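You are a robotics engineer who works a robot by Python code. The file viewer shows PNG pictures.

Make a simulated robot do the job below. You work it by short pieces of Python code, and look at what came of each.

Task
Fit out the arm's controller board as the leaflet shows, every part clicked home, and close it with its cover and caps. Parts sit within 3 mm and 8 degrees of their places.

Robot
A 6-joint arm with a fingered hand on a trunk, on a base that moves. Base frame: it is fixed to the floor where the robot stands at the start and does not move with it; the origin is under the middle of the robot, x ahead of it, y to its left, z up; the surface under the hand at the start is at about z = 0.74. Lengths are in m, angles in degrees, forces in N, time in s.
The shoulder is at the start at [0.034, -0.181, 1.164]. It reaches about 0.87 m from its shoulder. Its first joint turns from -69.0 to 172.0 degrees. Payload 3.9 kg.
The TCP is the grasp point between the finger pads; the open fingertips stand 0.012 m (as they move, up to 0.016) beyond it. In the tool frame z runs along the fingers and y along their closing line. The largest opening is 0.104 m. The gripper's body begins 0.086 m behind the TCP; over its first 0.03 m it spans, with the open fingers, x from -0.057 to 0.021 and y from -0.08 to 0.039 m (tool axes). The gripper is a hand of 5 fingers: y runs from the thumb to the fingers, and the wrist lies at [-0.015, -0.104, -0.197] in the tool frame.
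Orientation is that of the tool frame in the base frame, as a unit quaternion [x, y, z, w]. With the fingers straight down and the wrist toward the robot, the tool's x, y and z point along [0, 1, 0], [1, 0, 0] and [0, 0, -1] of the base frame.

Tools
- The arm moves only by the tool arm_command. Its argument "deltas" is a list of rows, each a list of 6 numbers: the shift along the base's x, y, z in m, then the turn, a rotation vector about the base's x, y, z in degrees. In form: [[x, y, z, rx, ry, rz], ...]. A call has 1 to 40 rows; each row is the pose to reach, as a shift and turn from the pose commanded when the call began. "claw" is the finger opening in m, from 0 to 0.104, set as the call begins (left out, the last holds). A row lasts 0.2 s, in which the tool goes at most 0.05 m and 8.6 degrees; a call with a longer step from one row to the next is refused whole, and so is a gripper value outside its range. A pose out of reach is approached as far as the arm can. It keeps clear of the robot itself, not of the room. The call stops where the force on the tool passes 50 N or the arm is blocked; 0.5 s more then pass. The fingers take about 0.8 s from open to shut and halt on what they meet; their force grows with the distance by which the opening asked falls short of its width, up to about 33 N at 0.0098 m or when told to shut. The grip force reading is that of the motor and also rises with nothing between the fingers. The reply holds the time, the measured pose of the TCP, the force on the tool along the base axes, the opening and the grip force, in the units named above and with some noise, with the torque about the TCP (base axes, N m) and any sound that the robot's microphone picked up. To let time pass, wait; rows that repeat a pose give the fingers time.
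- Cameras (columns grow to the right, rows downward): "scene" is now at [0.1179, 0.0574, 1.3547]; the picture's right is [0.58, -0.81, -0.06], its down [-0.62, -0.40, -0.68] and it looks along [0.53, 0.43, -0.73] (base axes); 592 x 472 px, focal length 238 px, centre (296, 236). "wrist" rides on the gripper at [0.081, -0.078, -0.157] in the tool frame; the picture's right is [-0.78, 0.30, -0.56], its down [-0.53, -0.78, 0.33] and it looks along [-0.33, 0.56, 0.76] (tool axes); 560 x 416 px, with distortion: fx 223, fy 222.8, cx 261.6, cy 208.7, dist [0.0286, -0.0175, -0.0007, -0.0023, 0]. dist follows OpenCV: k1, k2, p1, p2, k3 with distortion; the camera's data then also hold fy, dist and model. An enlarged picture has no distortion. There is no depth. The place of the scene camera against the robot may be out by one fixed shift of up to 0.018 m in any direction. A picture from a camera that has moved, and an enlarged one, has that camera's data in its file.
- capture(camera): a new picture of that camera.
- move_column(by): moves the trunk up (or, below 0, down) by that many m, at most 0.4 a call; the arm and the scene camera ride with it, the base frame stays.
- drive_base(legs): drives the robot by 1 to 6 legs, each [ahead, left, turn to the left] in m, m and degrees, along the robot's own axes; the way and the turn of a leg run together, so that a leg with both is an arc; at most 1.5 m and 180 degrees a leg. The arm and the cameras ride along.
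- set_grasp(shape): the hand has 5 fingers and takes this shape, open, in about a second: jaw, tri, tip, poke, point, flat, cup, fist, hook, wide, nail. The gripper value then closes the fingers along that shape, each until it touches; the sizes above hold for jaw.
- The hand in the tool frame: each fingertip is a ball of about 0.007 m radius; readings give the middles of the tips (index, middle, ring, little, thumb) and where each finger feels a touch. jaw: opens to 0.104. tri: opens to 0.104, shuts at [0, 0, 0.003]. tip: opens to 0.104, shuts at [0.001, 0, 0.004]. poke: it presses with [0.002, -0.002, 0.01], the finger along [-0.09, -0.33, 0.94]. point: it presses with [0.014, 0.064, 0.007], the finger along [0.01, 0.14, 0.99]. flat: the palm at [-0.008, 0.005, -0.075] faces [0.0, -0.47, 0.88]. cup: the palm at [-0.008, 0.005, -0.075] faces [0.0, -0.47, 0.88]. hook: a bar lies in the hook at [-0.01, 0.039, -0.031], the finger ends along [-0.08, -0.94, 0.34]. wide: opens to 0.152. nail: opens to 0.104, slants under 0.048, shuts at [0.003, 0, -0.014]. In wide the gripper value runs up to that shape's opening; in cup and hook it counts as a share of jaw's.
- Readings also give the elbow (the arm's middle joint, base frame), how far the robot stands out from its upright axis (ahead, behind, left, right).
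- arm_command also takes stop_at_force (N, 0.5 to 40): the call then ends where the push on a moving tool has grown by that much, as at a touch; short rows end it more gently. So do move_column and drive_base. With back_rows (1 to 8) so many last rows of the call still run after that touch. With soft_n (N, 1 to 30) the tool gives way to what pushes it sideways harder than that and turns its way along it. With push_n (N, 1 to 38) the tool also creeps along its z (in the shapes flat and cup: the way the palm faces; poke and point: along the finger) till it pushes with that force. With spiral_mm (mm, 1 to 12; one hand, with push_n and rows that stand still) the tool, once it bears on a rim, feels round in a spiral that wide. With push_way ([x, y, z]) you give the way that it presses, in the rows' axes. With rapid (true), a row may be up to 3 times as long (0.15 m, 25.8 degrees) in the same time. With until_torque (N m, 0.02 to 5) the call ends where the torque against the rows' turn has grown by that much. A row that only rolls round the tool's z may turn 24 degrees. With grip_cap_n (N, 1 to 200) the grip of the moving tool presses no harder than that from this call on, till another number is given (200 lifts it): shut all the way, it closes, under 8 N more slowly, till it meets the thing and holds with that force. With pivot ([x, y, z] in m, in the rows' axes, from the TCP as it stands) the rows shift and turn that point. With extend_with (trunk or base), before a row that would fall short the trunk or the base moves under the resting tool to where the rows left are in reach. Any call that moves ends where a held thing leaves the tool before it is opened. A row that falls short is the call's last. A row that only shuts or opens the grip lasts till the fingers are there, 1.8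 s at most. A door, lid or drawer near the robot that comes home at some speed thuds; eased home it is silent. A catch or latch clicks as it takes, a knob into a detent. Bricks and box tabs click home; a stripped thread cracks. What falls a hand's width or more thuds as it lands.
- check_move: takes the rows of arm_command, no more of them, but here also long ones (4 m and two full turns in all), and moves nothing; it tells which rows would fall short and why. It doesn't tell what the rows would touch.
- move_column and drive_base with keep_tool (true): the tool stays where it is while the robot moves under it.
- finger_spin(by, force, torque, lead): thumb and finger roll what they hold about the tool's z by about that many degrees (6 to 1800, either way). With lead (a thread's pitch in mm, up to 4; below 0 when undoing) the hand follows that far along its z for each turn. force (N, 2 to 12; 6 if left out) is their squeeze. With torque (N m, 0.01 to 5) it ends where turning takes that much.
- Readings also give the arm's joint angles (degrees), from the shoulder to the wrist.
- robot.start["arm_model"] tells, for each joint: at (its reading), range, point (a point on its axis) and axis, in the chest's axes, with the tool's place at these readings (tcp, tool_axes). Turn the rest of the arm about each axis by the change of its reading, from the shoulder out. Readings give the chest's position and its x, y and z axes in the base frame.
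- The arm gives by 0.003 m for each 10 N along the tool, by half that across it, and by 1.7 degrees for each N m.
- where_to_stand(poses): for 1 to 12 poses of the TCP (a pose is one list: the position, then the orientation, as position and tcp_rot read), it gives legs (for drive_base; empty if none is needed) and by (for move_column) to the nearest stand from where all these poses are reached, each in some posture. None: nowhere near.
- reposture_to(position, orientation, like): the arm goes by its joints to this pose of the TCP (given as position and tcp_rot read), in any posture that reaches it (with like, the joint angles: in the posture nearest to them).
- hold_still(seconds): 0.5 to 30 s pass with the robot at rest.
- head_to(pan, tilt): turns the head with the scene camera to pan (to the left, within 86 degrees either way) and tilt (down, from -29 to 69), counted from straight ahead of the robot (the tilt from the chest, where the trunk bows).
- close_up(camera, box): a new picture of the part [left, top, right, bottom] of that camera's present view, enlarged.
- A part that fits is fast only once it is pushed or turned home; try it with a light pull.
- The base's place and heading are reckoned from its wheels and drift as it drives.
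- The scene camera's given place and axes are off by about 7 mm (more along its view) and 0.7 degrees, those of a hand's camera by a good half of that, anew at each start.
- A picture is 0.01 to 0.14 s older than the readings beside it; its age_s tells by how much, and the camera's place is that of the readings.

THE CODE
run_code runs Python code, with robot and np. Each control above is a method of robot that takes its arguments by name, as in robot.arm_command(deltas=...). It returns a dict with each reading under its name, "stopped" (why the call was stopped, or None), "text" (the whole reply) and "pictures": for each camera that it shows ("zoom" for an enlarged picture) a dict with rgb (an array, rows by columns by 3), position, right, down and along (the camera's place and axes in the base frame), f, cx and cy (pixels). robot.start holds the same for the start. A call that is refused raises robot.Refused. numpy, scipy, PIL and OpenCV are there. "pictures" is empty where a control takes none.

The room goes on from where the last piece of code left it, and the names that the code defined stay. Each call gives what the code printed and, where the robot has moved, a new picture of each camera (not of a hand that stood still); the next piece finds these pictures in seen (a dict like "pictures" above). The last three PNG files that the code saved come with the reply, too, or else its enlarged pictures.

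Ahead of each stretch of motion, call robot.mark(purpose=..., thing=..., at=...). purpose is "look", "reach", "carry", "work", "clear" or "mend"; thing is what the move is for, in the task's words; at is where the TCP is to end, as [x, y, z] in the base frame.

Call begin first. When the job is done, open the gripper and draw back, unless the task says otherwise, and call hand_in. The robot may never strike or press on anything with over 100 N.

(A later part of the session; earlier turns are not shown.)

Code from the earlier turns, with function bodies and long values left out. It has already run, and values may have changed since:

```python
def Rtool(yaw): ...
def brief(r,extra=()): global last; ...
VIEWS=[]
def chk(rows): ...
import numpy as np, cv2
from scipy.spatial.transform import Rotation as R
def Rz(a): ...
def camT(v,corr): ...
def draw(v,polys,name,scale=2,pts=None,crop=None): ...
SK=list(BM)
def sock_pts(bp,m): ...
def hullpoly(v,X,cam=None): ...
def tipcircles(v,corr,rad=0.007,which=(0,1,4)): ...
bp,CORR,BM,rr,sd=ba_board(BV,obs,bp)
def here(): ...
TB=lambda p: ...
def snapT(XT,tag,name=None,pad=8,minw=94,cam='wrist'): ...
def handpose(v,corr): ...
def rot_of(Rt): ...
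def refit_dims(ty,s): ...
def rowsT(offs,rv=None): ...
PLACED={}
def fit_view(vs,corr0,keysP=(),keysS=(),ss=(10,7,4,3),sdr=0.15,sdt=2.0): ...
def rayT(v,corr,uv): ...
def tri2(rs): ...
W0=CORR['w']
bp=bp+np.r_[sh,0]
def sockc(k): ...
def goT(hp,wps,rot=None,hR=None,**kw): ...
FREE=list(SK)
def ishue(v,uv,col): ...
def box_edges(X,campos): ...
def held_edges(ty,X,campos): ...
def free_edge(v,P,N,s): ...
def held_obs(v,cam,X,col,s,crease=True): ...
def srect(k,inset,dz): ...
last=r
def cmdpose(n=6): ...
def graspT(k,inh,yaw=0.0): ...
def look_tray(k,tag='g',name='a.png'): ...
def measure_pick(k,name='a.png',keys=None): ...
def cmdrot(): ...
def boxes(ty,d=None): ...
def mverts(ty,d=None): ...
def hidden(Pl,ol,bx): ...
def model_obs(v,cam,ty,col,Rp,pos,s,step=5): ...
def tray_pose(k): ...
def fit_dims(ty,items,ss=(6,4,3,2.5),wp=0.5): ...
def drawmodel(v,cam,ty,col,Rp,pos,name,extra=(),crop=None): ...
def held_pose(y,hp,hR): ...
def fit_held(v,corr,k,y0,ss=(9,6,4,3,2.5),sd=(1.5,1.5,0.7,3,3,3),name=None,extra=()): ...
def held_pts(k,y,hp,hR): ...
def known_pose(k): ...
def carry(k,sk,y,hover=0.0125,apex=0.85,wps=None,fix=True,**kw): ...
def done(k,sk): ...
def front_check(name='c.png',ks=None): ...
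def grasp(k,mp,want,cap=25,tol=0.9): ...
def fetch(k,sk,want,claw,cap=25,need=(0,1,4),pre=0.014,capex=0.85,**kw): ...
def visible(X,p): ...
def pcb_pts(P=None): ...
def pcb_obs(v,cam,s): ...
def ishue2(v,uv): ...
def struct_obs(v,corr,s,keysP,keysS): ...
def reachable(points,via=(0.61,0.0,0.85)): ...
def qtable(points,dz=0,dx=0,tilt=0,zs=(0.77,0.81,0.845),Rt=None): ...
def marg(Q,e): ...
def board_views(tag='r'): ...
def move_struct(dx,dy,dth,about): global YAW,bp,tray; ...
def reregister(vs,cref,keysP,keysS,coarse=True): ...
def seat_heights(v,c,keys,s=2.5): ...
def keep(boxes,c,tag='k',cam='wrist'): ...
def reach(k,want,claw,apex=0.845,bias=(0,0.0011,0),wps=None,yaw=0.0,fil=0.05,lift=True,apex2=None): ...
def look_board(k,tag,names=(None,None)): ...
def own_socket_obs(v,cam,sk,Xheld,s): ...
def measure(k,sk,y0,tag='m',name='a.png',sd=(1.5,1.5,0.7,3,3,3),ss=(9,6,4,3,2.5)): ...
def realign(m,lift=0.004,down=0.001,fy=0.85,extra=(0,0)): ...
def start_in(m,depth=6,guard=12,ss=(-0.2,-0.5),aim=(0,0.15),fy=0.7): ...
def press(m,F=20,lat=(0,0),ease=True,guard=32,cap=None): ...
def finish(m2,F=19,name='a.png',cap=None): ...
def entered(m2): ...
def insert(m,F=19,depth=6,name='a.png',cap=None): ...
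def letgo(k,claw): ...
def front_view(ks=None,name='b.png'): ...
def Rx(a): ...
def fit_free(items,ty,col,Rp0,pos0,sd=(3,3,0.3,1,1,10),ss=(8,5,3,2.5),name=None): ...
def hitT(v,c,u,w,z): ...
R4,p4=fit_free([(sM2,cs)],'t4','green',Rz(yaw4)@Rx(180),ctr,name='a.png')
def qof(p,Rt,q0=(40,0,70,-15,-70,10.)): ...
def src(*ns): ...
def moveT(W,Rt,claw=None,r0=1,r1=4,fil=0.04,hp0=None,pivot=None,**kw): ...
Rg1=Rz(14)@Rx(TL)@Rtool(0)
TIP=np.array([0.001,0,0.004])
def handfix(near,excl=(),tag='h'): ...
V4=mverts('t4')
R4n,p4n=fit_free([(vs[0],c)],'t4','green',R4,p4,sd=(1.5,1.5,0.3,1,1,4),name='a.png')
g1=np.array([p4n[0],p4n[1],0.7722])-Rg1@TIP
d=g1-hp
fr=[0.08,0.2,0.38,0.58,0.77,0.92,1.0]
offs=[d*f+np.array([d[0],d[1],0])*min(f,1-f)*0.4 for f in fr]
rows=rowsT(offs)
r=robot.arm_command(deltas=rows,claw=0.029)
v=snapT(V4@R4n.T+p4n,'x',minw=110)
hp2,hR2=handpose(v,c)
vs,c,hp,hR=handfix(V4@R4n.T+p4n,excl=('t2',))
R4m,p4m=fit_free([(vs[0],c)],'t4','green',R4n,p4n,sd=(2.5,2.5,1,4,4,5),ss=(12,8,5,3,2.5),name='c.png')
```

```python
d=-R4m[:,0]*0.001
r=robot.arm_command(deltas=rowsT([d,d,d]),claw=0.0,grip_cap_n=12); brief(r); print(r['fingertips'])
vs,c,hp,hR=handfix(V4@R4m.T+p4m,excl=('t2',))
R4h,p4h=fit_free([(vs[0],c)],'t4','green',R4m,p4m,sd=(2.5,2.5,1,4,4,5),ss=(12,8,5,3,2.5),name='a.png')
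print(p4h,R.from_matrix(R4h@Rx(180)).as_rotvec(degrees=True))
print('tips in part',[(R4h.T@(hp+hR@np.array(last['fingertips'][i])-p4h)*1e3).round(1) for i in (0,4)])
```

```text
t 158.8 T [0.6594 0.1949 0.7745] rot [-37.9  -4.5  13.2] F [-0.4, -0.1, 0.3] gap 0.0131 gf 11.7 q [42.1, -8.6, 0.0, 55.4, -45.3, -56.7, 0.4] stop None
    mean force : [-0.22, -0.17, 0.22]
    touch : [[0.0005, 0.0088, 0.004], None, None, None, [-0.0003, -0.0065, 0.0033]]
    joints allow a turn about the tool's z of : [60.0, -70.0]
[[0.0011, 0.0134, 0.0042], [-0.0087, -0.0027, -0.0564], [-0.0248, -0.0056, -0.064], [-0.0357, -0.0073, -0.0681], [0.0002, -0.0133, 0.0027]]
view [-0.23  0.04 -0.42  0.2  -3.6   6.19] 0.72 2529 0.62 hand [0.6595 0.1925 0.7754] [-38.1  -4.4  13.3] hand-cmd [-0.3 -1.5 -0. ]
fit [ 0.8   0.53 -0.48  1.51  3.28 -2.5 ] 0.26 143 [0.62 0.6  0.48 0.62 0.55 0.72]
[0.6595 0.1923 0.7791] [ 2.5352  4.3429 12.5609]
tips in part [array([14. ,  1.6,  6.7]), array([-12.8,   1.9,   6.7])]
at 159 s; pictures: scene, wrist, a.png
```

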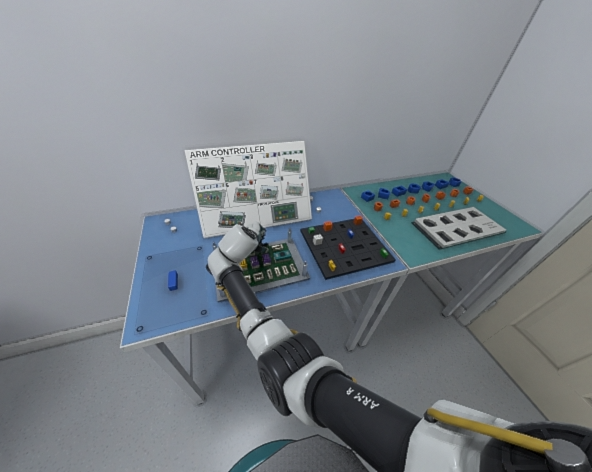

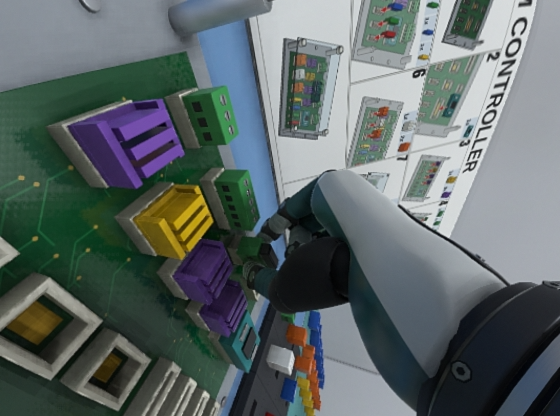

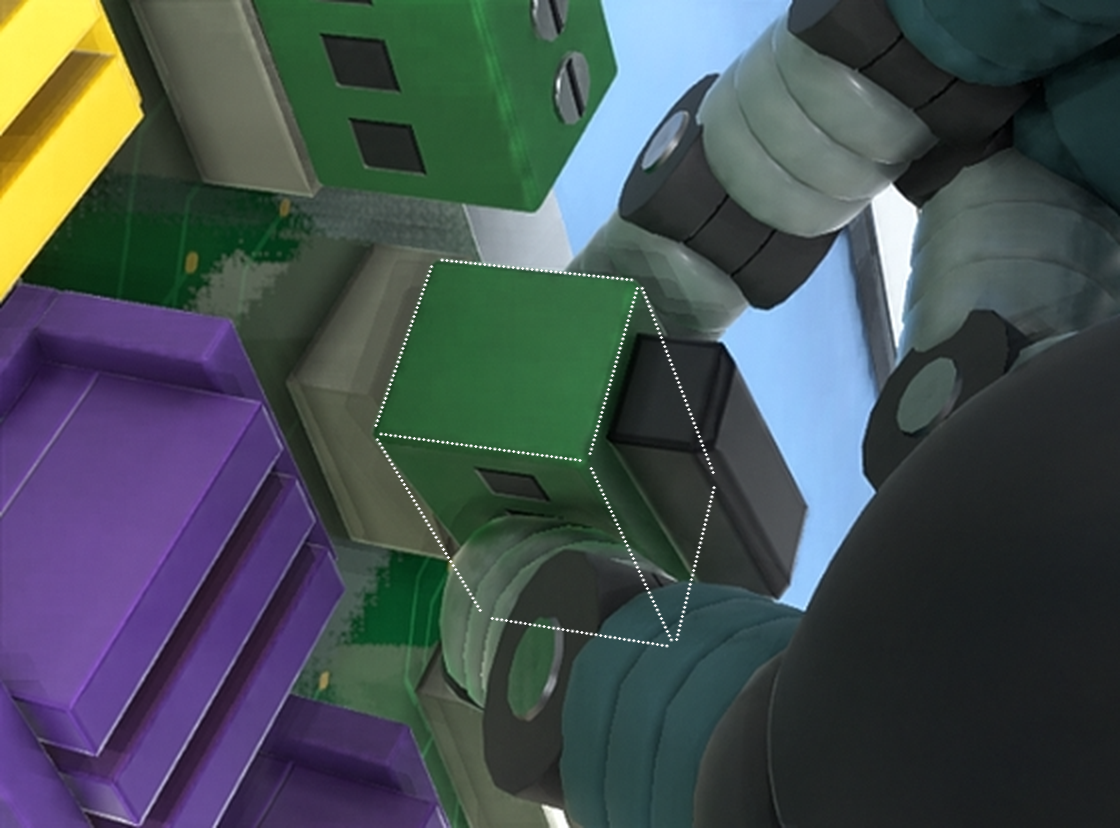

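```python
Rrel=hR.T@R4h; prel=hR.T@(p4h-hp)
ZMC=0.7621+0.0005+0.0113+0.001
Rs=Rz(bp[3]+2)@Rx(-90); ps=np.r_[sockc('mc')[:2],ZMC+0.01637]+Rs@[0,0,-0.0078]
Rt=Rs@Rrel.T; g=ps-Rt@prel; print(g,rot_of(Rt),qof(g,Rt))
robot.mark(purpose='mend',thing='4-pole terminal, turn it on end on the module',at=[float(x) for x in TB(g)])
cp_=cmdpose()[0]
r=moveT([np.r_[cp_[:2],0.828],np.r_[g[:2],0.835],g+[0,0,0.008]],Rt,r0=2,r1=1,fil=0.03)
if 't2' not in FREE: FREE.append('t2')
hp,hR=here(); Rp=hR@Rrel; pp=hp+hR@prel
vs,c,hp,hR=handfix(V4@Rp.T+pp,excl=('mc',))
Rp,pp=fit_free([(vs[0],c)],'t4','green',hR@Rrel,hp+hR@prel,sd=(1.5,1.5,1.5,4,4,4),ss=(10,7,5,3,2.5),name='a.png')
print('part-target',((pp-ps)*1e3).round(1),R.from_matrix(Rp@Rs.T).as_rotvec(degrees=True).round(1))
z2=front_view(['t2','t4','mc','d4'],name='b.png')
```

```text
[0.6119 0.1386 0.7913] [48.7367 -1.6479 -0.4426] (array([ 27.,  29.,  79.,  67., -56.,  15.]), np.float64(36.0))
18 rows
t 162.8 T [0.6116 0.1388 0.7985] rot [48.3 -1.6 -0.6] F [-0.7, -0.2, 0.1] gap 0.0132 gf 11.8 q [26.9, 29.5, 0.0, 81.5, 65.0, -57.1, 17.9] stop None
    touch : [[0.0012, 0.0089, 0.0038], None, None, None, [0.001, -0.0072, 0.0027]]
    joints allow a turn about the tool's z of : [110.0, -50.0]
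view [-0.47 -0.18 -0.33  0.58 -5.48  5.68] 0.36 1927 0.8 hand [0.611  0.1379 0.7988] [48.3 -1.4 -0.4] hand-cmd [-0.7 -1.  -0.7]
fit [ 0.41  0.07  0.53 -1.11 -2.61 -2.98] 0.37 165 [0.44 0.45 0.72 0.76 0.5  0.44]
part-target [-0.4 -0.6  8. ] [-1.6 -2.4 -2.9]
at 163 s; pictures: scene, wrist, a.png, b.png
```

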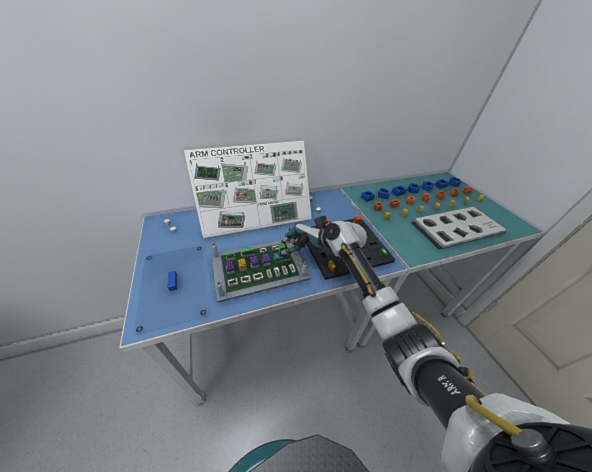

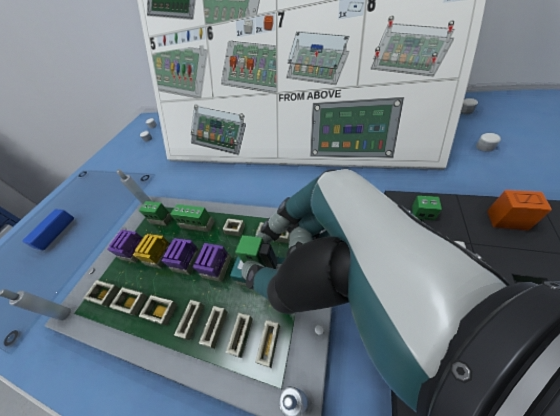

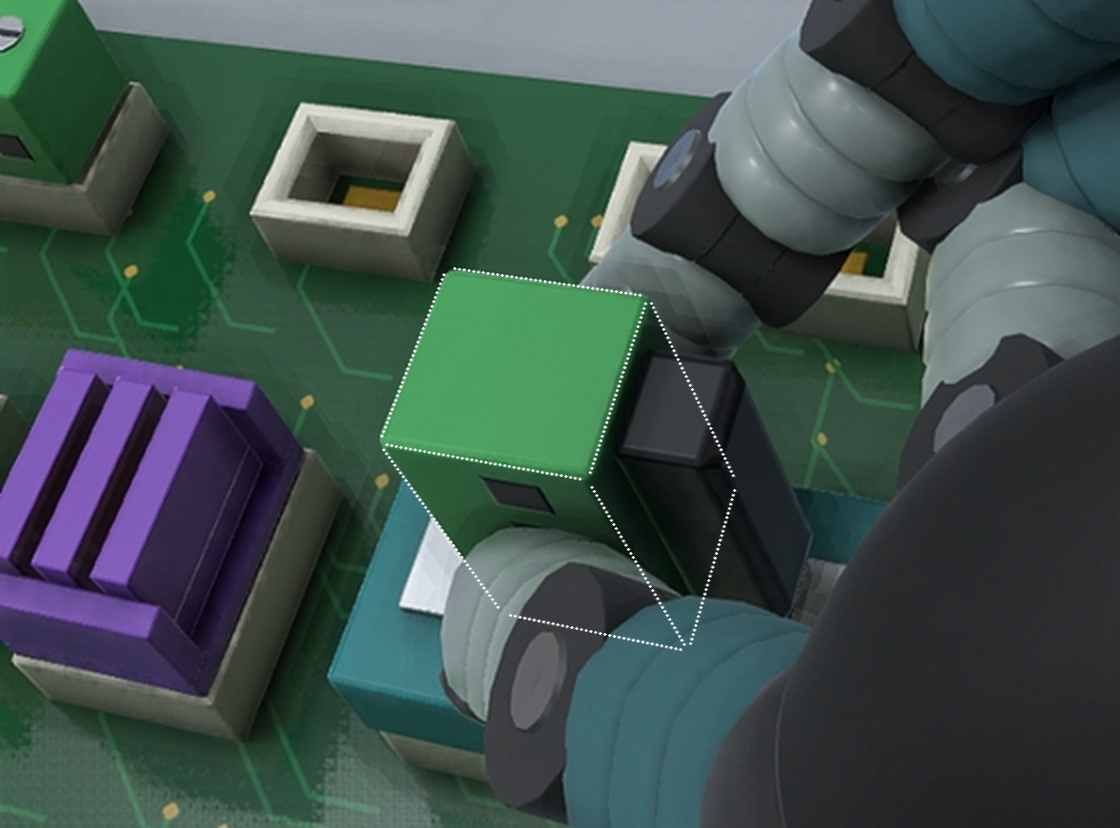

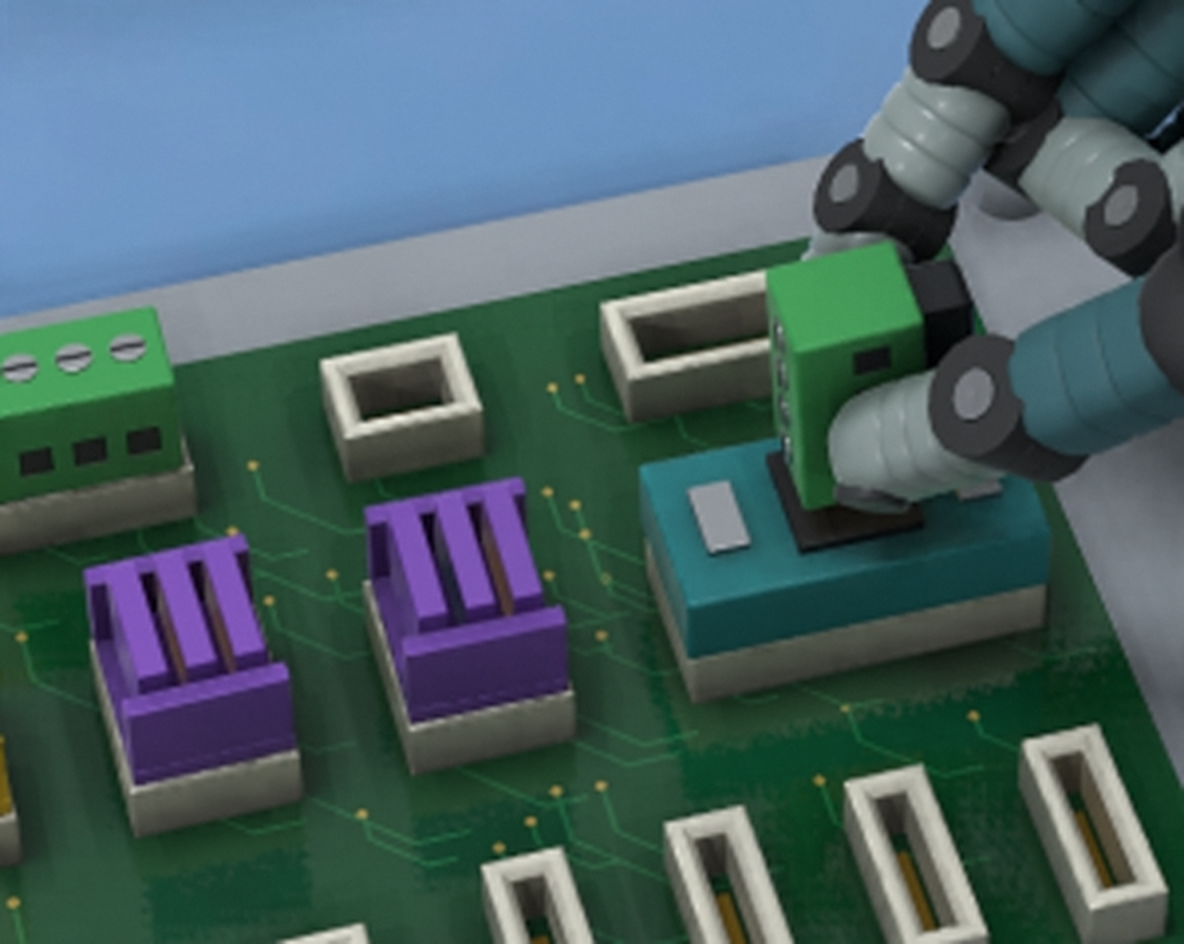

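```python
offs=[[0.0002,0.0005,z] for z in (-0.003,-0.006,-0.0085,-0.0102,-0.0102)]
r=robot.arm_command(deltas=rowsT(offs,rv=[1.3,1.8,0])); brief(r)
Rrel=hR.T@Rp; prel=hR.T@(pp-hp); hp,hR=here()
vs,c,hp,hR=handfix(V4@(hR@Rrel).T+hp+hR@prel,excl=('mc',))
Rp,pp=fit_free([(vs[0],c)],'t4','green',hR@Rrel,hp+hR@prel,sd=(1.5,1.5,1.5,4,4,4),ss=(10,7,5,3,2.5),name='a.png')
print('part-target',((pp-ps)*1e3).round(1),R.from_matrix(Rp@Rs.T).as_rotvec(degrees=True).round(1))
z2=front_view(['t2','t4','mc','d4'],name='b.png')
```

```text
t 164.0 T [0.6131 0.1377 0.7913] rot [49.8  0.2 -1.2] F [-0.8, -0.7, 7.5] gap 0.0132 gf 11.9 q [28.3, 29.1, 0.0, 78.1, 66.8, -57.8, 16.7] stop None
    touch : [[0.0005, 0.0082, 0.0038], None, None, None, [0.0016, -0.0084, 0.003]]
    joints allow a turn about the tool's z of : [110.0, -40.0]
view [-0.49 -0.11 -0.39  0.39 -4.51  6.47] 0.48 2101 0.72 hand [0.612  0.1384 0.7914] [49.8  0.3 -1.1] hand-cmd [-0.2 -0.9  2.4]
fit [-0.09  0.67  0.59  1.98 -0.66 -0.92] 0.37 171 [0.42 0.48 0.72 0.75 0.53 0.42]
part-target [0.5 0.5 1.1] [ 1.9 -1.2 -3.8]
at 164 s; pictures: scene, wrist, a.png, b.png
```

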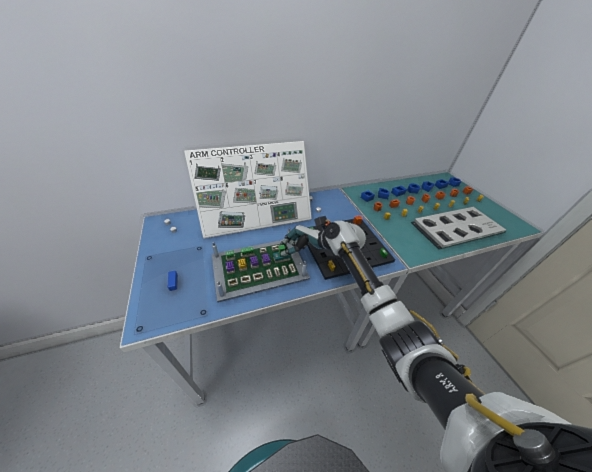

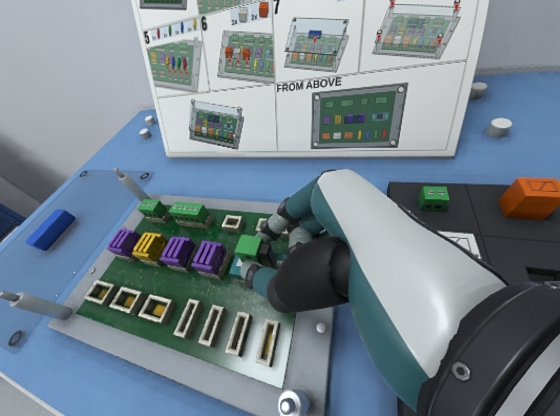

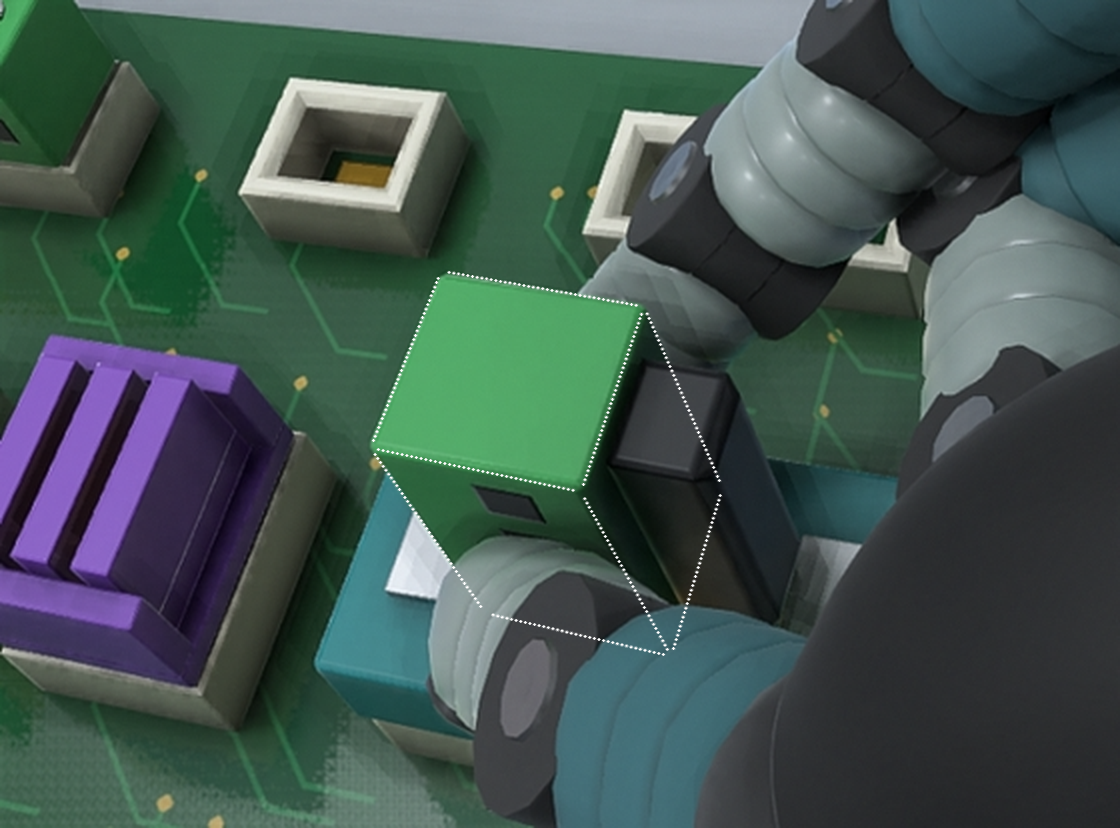

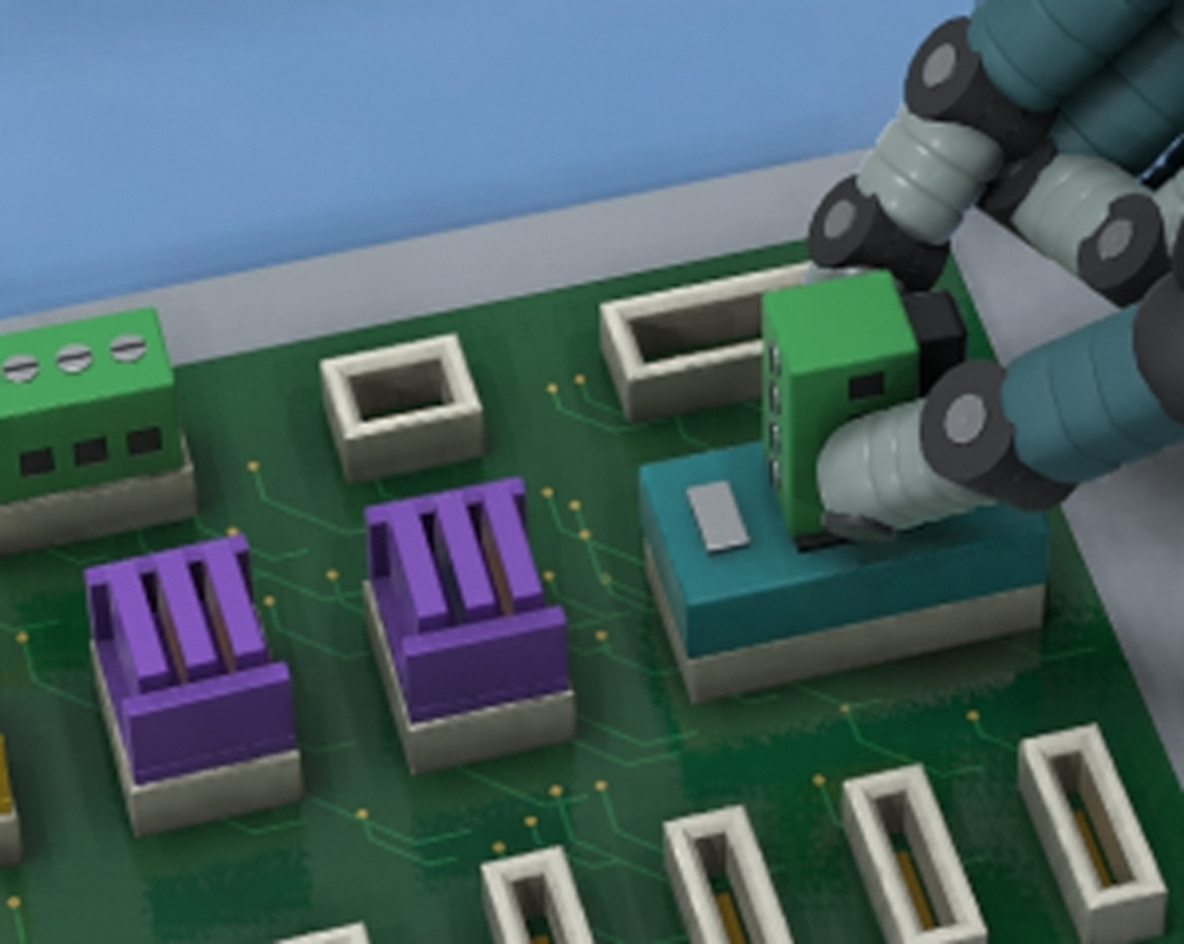

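```python
r=robot.arm_command(deltas=rowsT([[0,0,0.001]]*3),claw=0.034); brief(r); print(r['fingertips'])
vs,c,hp,hR=handfix(V4@Rp.T+pp,excl=('mc',))
Rp,pp=fit_free([(vs[0],c)],'t4','green',Rz(-1)@Rx(-90),pp,sd=(2,2,1,1.5,1.5,5),ss=(10,7,5,3,2.5),name='a.png')
print(pp,'part-target',((pp-ps)*1e3).round(1),R.from_matrix(Rp@Rx(90)).as_rotvec(degrees=True).round(1))
z2=front_view(['t2','t4','mc','d4'],name='b.png')
```

```text
t 165.0 T [0.6121 0.138  0.7909] rot [49.8  0.2 -1.4] F [-0.8, 0.2, 0.7] gap 0.034 gf 0.0 q [28.0, 29.1, 0.0, 78.5, 66.5, -57.8, 17.0] stop None
    mean force : [-0.16, 0.24, 0.78]
    joints allow a turn about the tool's z of : [110.0, -40.0]
[[0.0001, 0.0239, 0.0042], [-0.0077, -0.0021, -0.0519], [-0.0252, -0.0071, -0.0585], [-0.0372, -0.0067, -0.0668], [0.0002, -0.0246, 0.0026]]
view [-0.62 -0.09 -0.33  0.06 -4.12  5.6 ] 0.48 2069 0.72 hand [0.6112 0.1382 0.7892] [49.7  0.6 -1.3] hand-cmd [-0.9 -1.1 -0.8]
fit [-1.17 -0.85  0.99 -0.28 -0.02 -0.82] 0.36 251 [0.18 0.2  0.4  0.24 0.17 0.26]
[0.6111 0.1346 0.7934] part-target [-0.7 -0.4  2.1] [-0.3 -0.  -1.8]
at 165 s; pictures: scene, wrist, a.png, b.png
```

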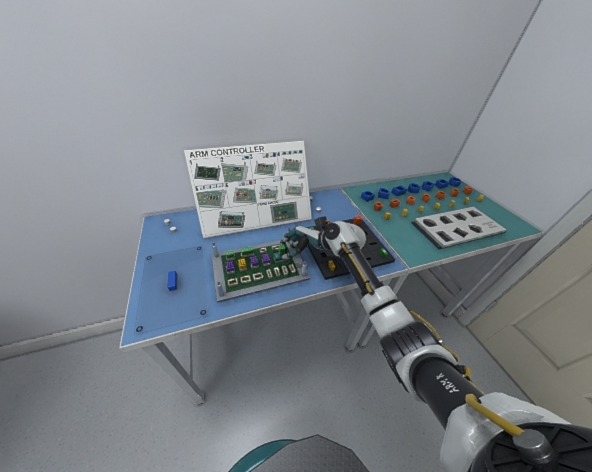

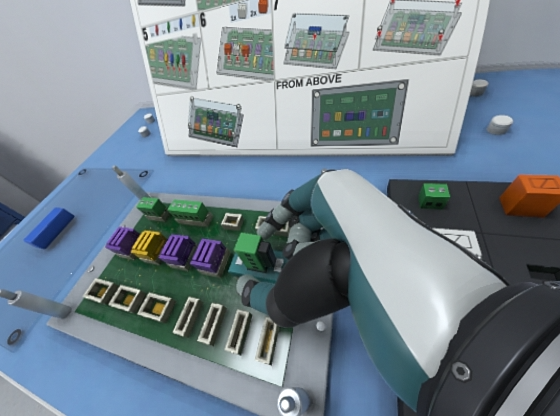

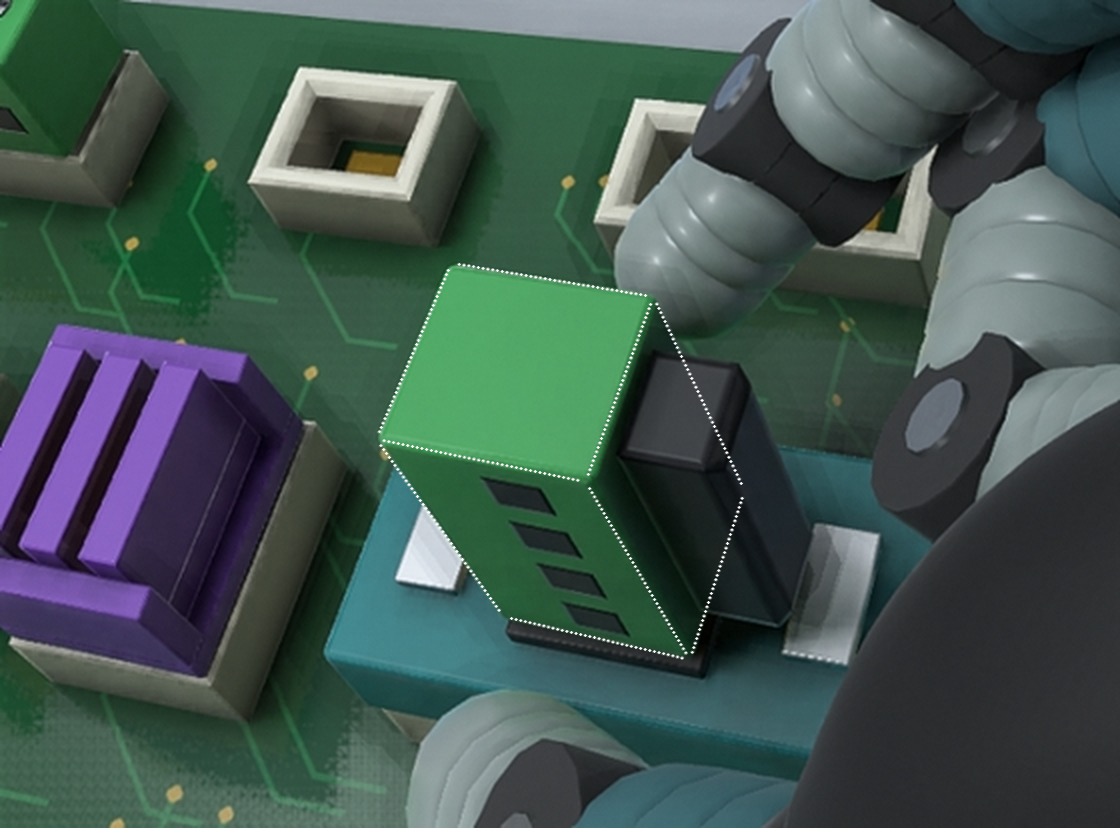

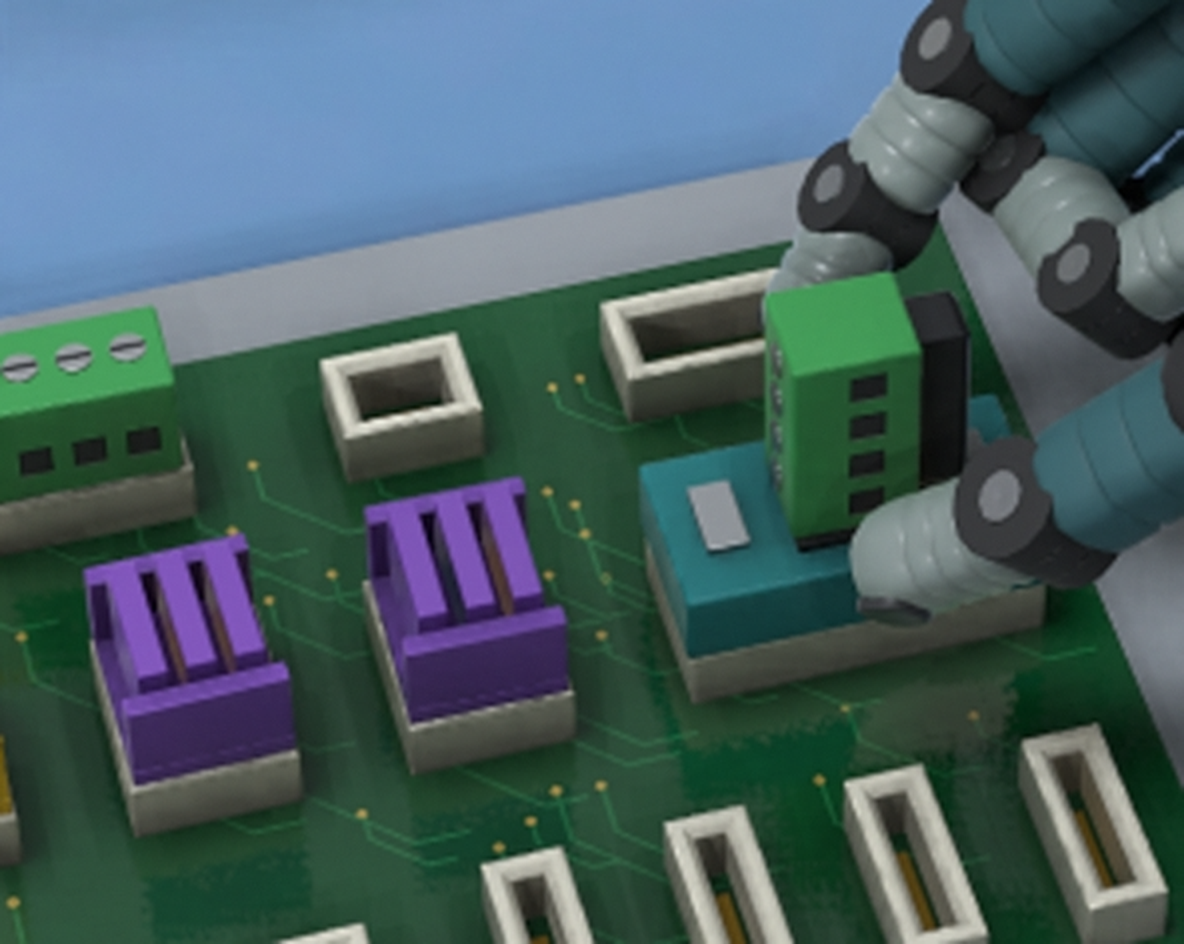

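```python
Rg2=Rz(-1.5)@Rx(-42)@Rtool(0)
g2=pp+Rp@[0,-0.002,0.009]-Rg2@np.array([0.0003,0,0.0035]); print(g2,qof(g2,Rg2))
robot.mark(purpose='mend',thing='4-pole terminal, new grip for the second quarter turn',at=[float(x) for x in TB(g2)])
cp_=cmdpose()[0]; g2c=g2+[0.0004,0.0010,0.0]
r=moveT([cp_+[0,-0.004,0.034],g2c+[0,0.004,0.028],g2c],Rg2,r0=1,r1=2,fil=0.02)
vs,c,hp,hR=handfix(V4@Rp.T+pp,excl=('mc',))
Rp,pp=fit_free([(vs[0],c)],'t4','green',Rp,pp,sd=(2,2,1,1.5,1.5,5),ss=(10,7,5,3,2.5),name='a.png')
print(pp,R.from_matrix(Rp@Rx(90)).as_rotvec(degrees=True).round(1))
print('tips in part',[(Rp.T@(hp+hR@np.array(last['fingertips'][i])-pp)*1e3).round(1) for i in (0,4)])
```

```text
[0.6114 0.1457 0.7981] (array([ 38.,  -8.,  64., -54., -69.,   8.]), np.float64(7.0))
18 rows
t 169.7 T [0.6113 0.1471 0.799 ] rot [-42.    0.4  -1.3] F [0.7, 0.4, -0.1] gap 0.0365 gf 0.1 q [37.9, -8.4, 0.0, 64.2, -54.1, -69.3, 7.9] stop None
    joints allow a turn about the tool's z of : [60.0, -90.0]
view [-0.23  0.08 -0.3   0.13 -4.29  6.07] 0.77 1429 0.59 hand [0.6113 0.1461 0.7988] [-42.2   0.4  -1.2] hand-cmd [-0.3 -0.4  0.2]
fit [-0.33  1.85  0.5  -0.45 -0.01  1.83] 0.24 243 [0.17 0.47 0.27 0.81 0.3  0.21]
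[0.6107 0.1364 0.7939] [-0.7 -0.   0. ]
tips in part [array([24.4, -1.8,  6.4]), array([-24. ,  -2.9,   8.6])]
at 170 s; pictures: scene, wrist, a.png
```

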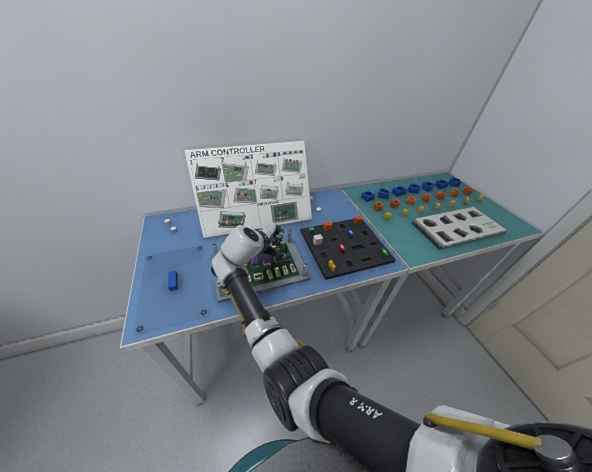

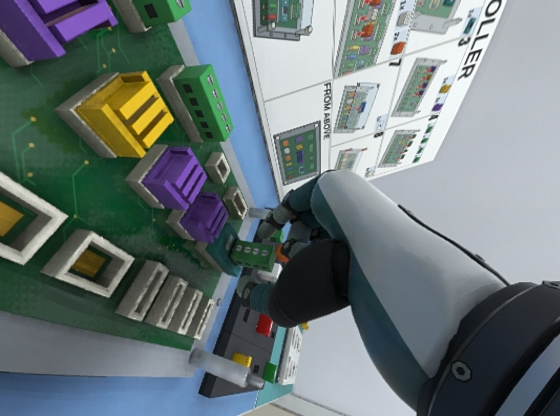

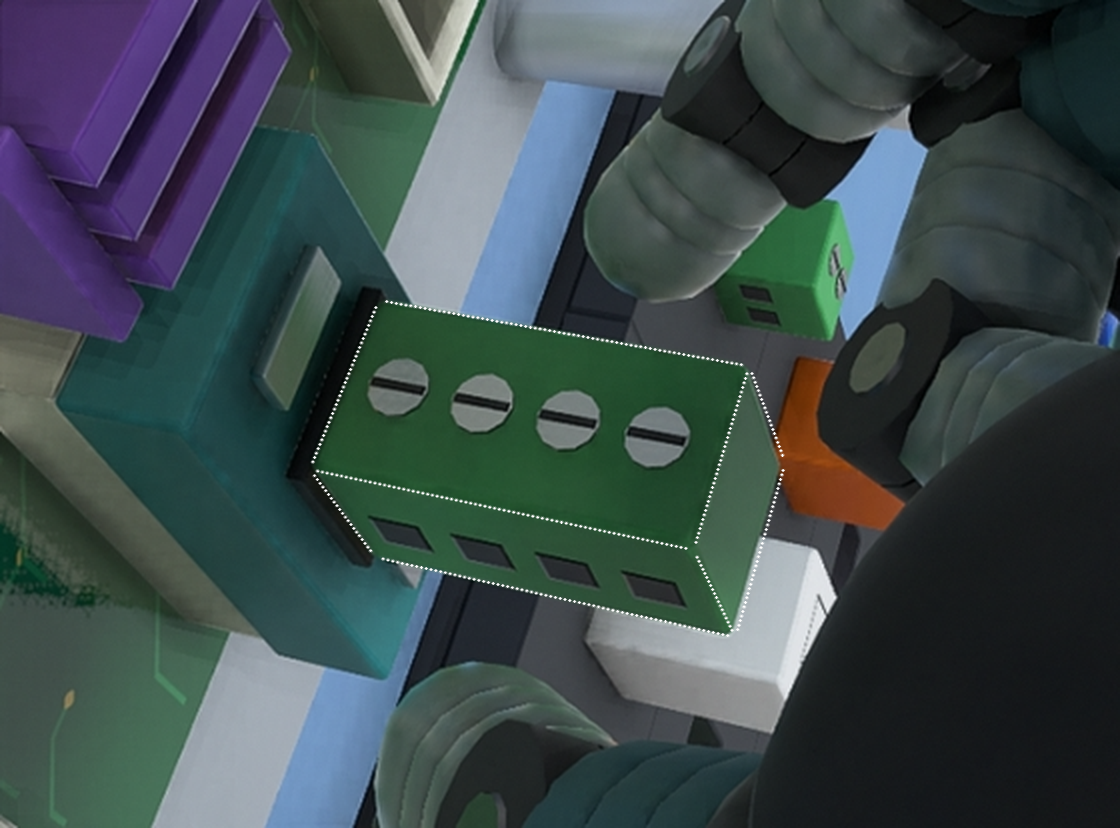

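```python
r=robot.arm_command(deltas=rowsT([[0,0.0005,0]]*3),claw=0.0,grip_cap_n=12); brief(r); print(r['fingertips'])
t=last.get('touch'); assert t and t[0] and t[4]
vs,c,hp,hR=handfix(V4@Rp.T+pp,excl=('mc',))
Rp,pp=fit_free([(vs[0],c)],'t4','green',Rp,pp,sd=(2,1,1,3,3,4),ss=(10,7,5,3,2.5),name='c.png')
print(pp,R.from_matrix(Rp@Rx(90)).as_rotvec(degrees=True).round(1))
print('tips in part',[(Rp.T@(hp+hR@np.array(last['fingertips'][i])-pp)*1e3).round(1) for i in (0,4)])
Rrel=hR.T@Rp; prel=hR.T@(pp-hp)
ZMC=0.7763
Rs=Rz(bp[3]); ps=np.r_[sockc('mc')[:2],ZMC+0.008]
Rt=Rs@Rrel.T; g=ps-Rt@prel; print(g,rot_of(Rt),qof(g,Rt))
assert abs(rot_of(Rt)[0]-48)<6 and np.abs(rot_of(Rt)[1:]).max()<8
robot.mark(purpose='mend',thing='4-pole terminal, set it upright on the module',at=[float(x) for x in TB(g)])
cp_=cmdpose()[0]
r=moveT([np.r_[cp_[:2],0.822]+[0,0.003,0],np.r_[g[:2],0.826]+[0,-0.003,0],g+[0.0005,0.0008,0.007]],Rt,r0=2,r1=1,fil=0.015)
hp,hR=here()
vs,c,hp,hR=handfix(V4@(hR@Rrel).T+hp+hR@prel,excl=('mc',))
Rp,pp=fit_free([(vs[0],c)],'t4','green',hR@Rrel,hp+hR@prel,sd=(1.5,1.5,1.5,4,4,4),ss=(10,7,5,3,2.5),name='a.png')
print('part-target',((pp-ps)*1e3).round(1),R.from_matrix(Rp@Rs.T).as_rotvec(degrees=True).round(1))
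z2=front_view(['t2','t4','mc','d4'],name='b.png')
```

```text
t 172.0 T [0.6113 0.1471 0.799 ] rot [-42.    0.4  -1.3] F [-0.1, 0.5, 1.1] gap 0.0132 gf 12.0 q [37.9, -8.4, 0.0, 64.2, -54.1, -69.3, 7.9] stop None
    mean force : [0.33, 0.04, 0.49]
    touch : [[0.0009, 0.0089, 0.0037], None, None, None, [0.0006, -0.0085, 0.0041]]
    joints allow a turn about the tool's z of : [60.0, -90.0]
[[0.001, 0.0122, 0.0038], [-0.0076, -0.003, -0.0561], [-0.0248, -0.0065, -0.064], [-0.0357, -0.006, -0.069], [-0.0004, -0.0132, 0.0022]]
view [-0.24  0.09 -0.32  0.15 -4.37  6.14] 0.77 1448 0.61 hand [0.6113 0.1461 0.7988] [-42.2   0.4  -1.2] hand-cmd [-0.5 -1.2  0.6]
fit [-0.44 -1.17 -0.41 -0.83  2.04 -0.92] 0.28 182 [0.25 0.54 0.33 0.93 0.45 0.43]
[0.6103 0.1352 0.7935] [-1.6  2.  -0.9]
tips in part [array([13. , -2.6,  8.9]), array([-12.5,  -3.8,   9.1])]
[0.6121 0.1371 0.795 ] [49.3639 -0.2642 -1.4438] (array([ 28.,  30.,  78.,  67., -57.,  17.]), np.float64(35.0))
18 rows
t 175.9 T [0.6127 0.1375 0.802 ] rot [49.4 -0.1 -1.4] F [0.3, -0.7, 0.1] gap 0.0131 gf 12.3 q [27.8, 29.5, 0.0, 80.7, 65.4, -58.4, 19.2] stop None
    touch : [[0.0016, 0.0073, 0.004], None, None, None, [0.0013, -0.0077, 0.0026]]
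    joints allow a turn about the tool's z of : [110.0, -50.0]
view [-0.52 -0.04 -0.39  0.95 -4.79  5.73] 0.38 1897 0.77 hand [0.6121 0.1379 0.8011] [49.2  0.1 -1.4] hand-cmd [-0.2  0.2 -0.9]
fit [ 0.22  0.92 -0.09  0.7   0.56 -1.15] 0.35 223 [0.27 0.36 0.55 0.51 0.35 0.29]
part-target [0.1 1.7 5.9] [ 0.6  0.8 -0.9]
at 176 s; pictures: scene, wrist, c.png, a.png, b.png
```

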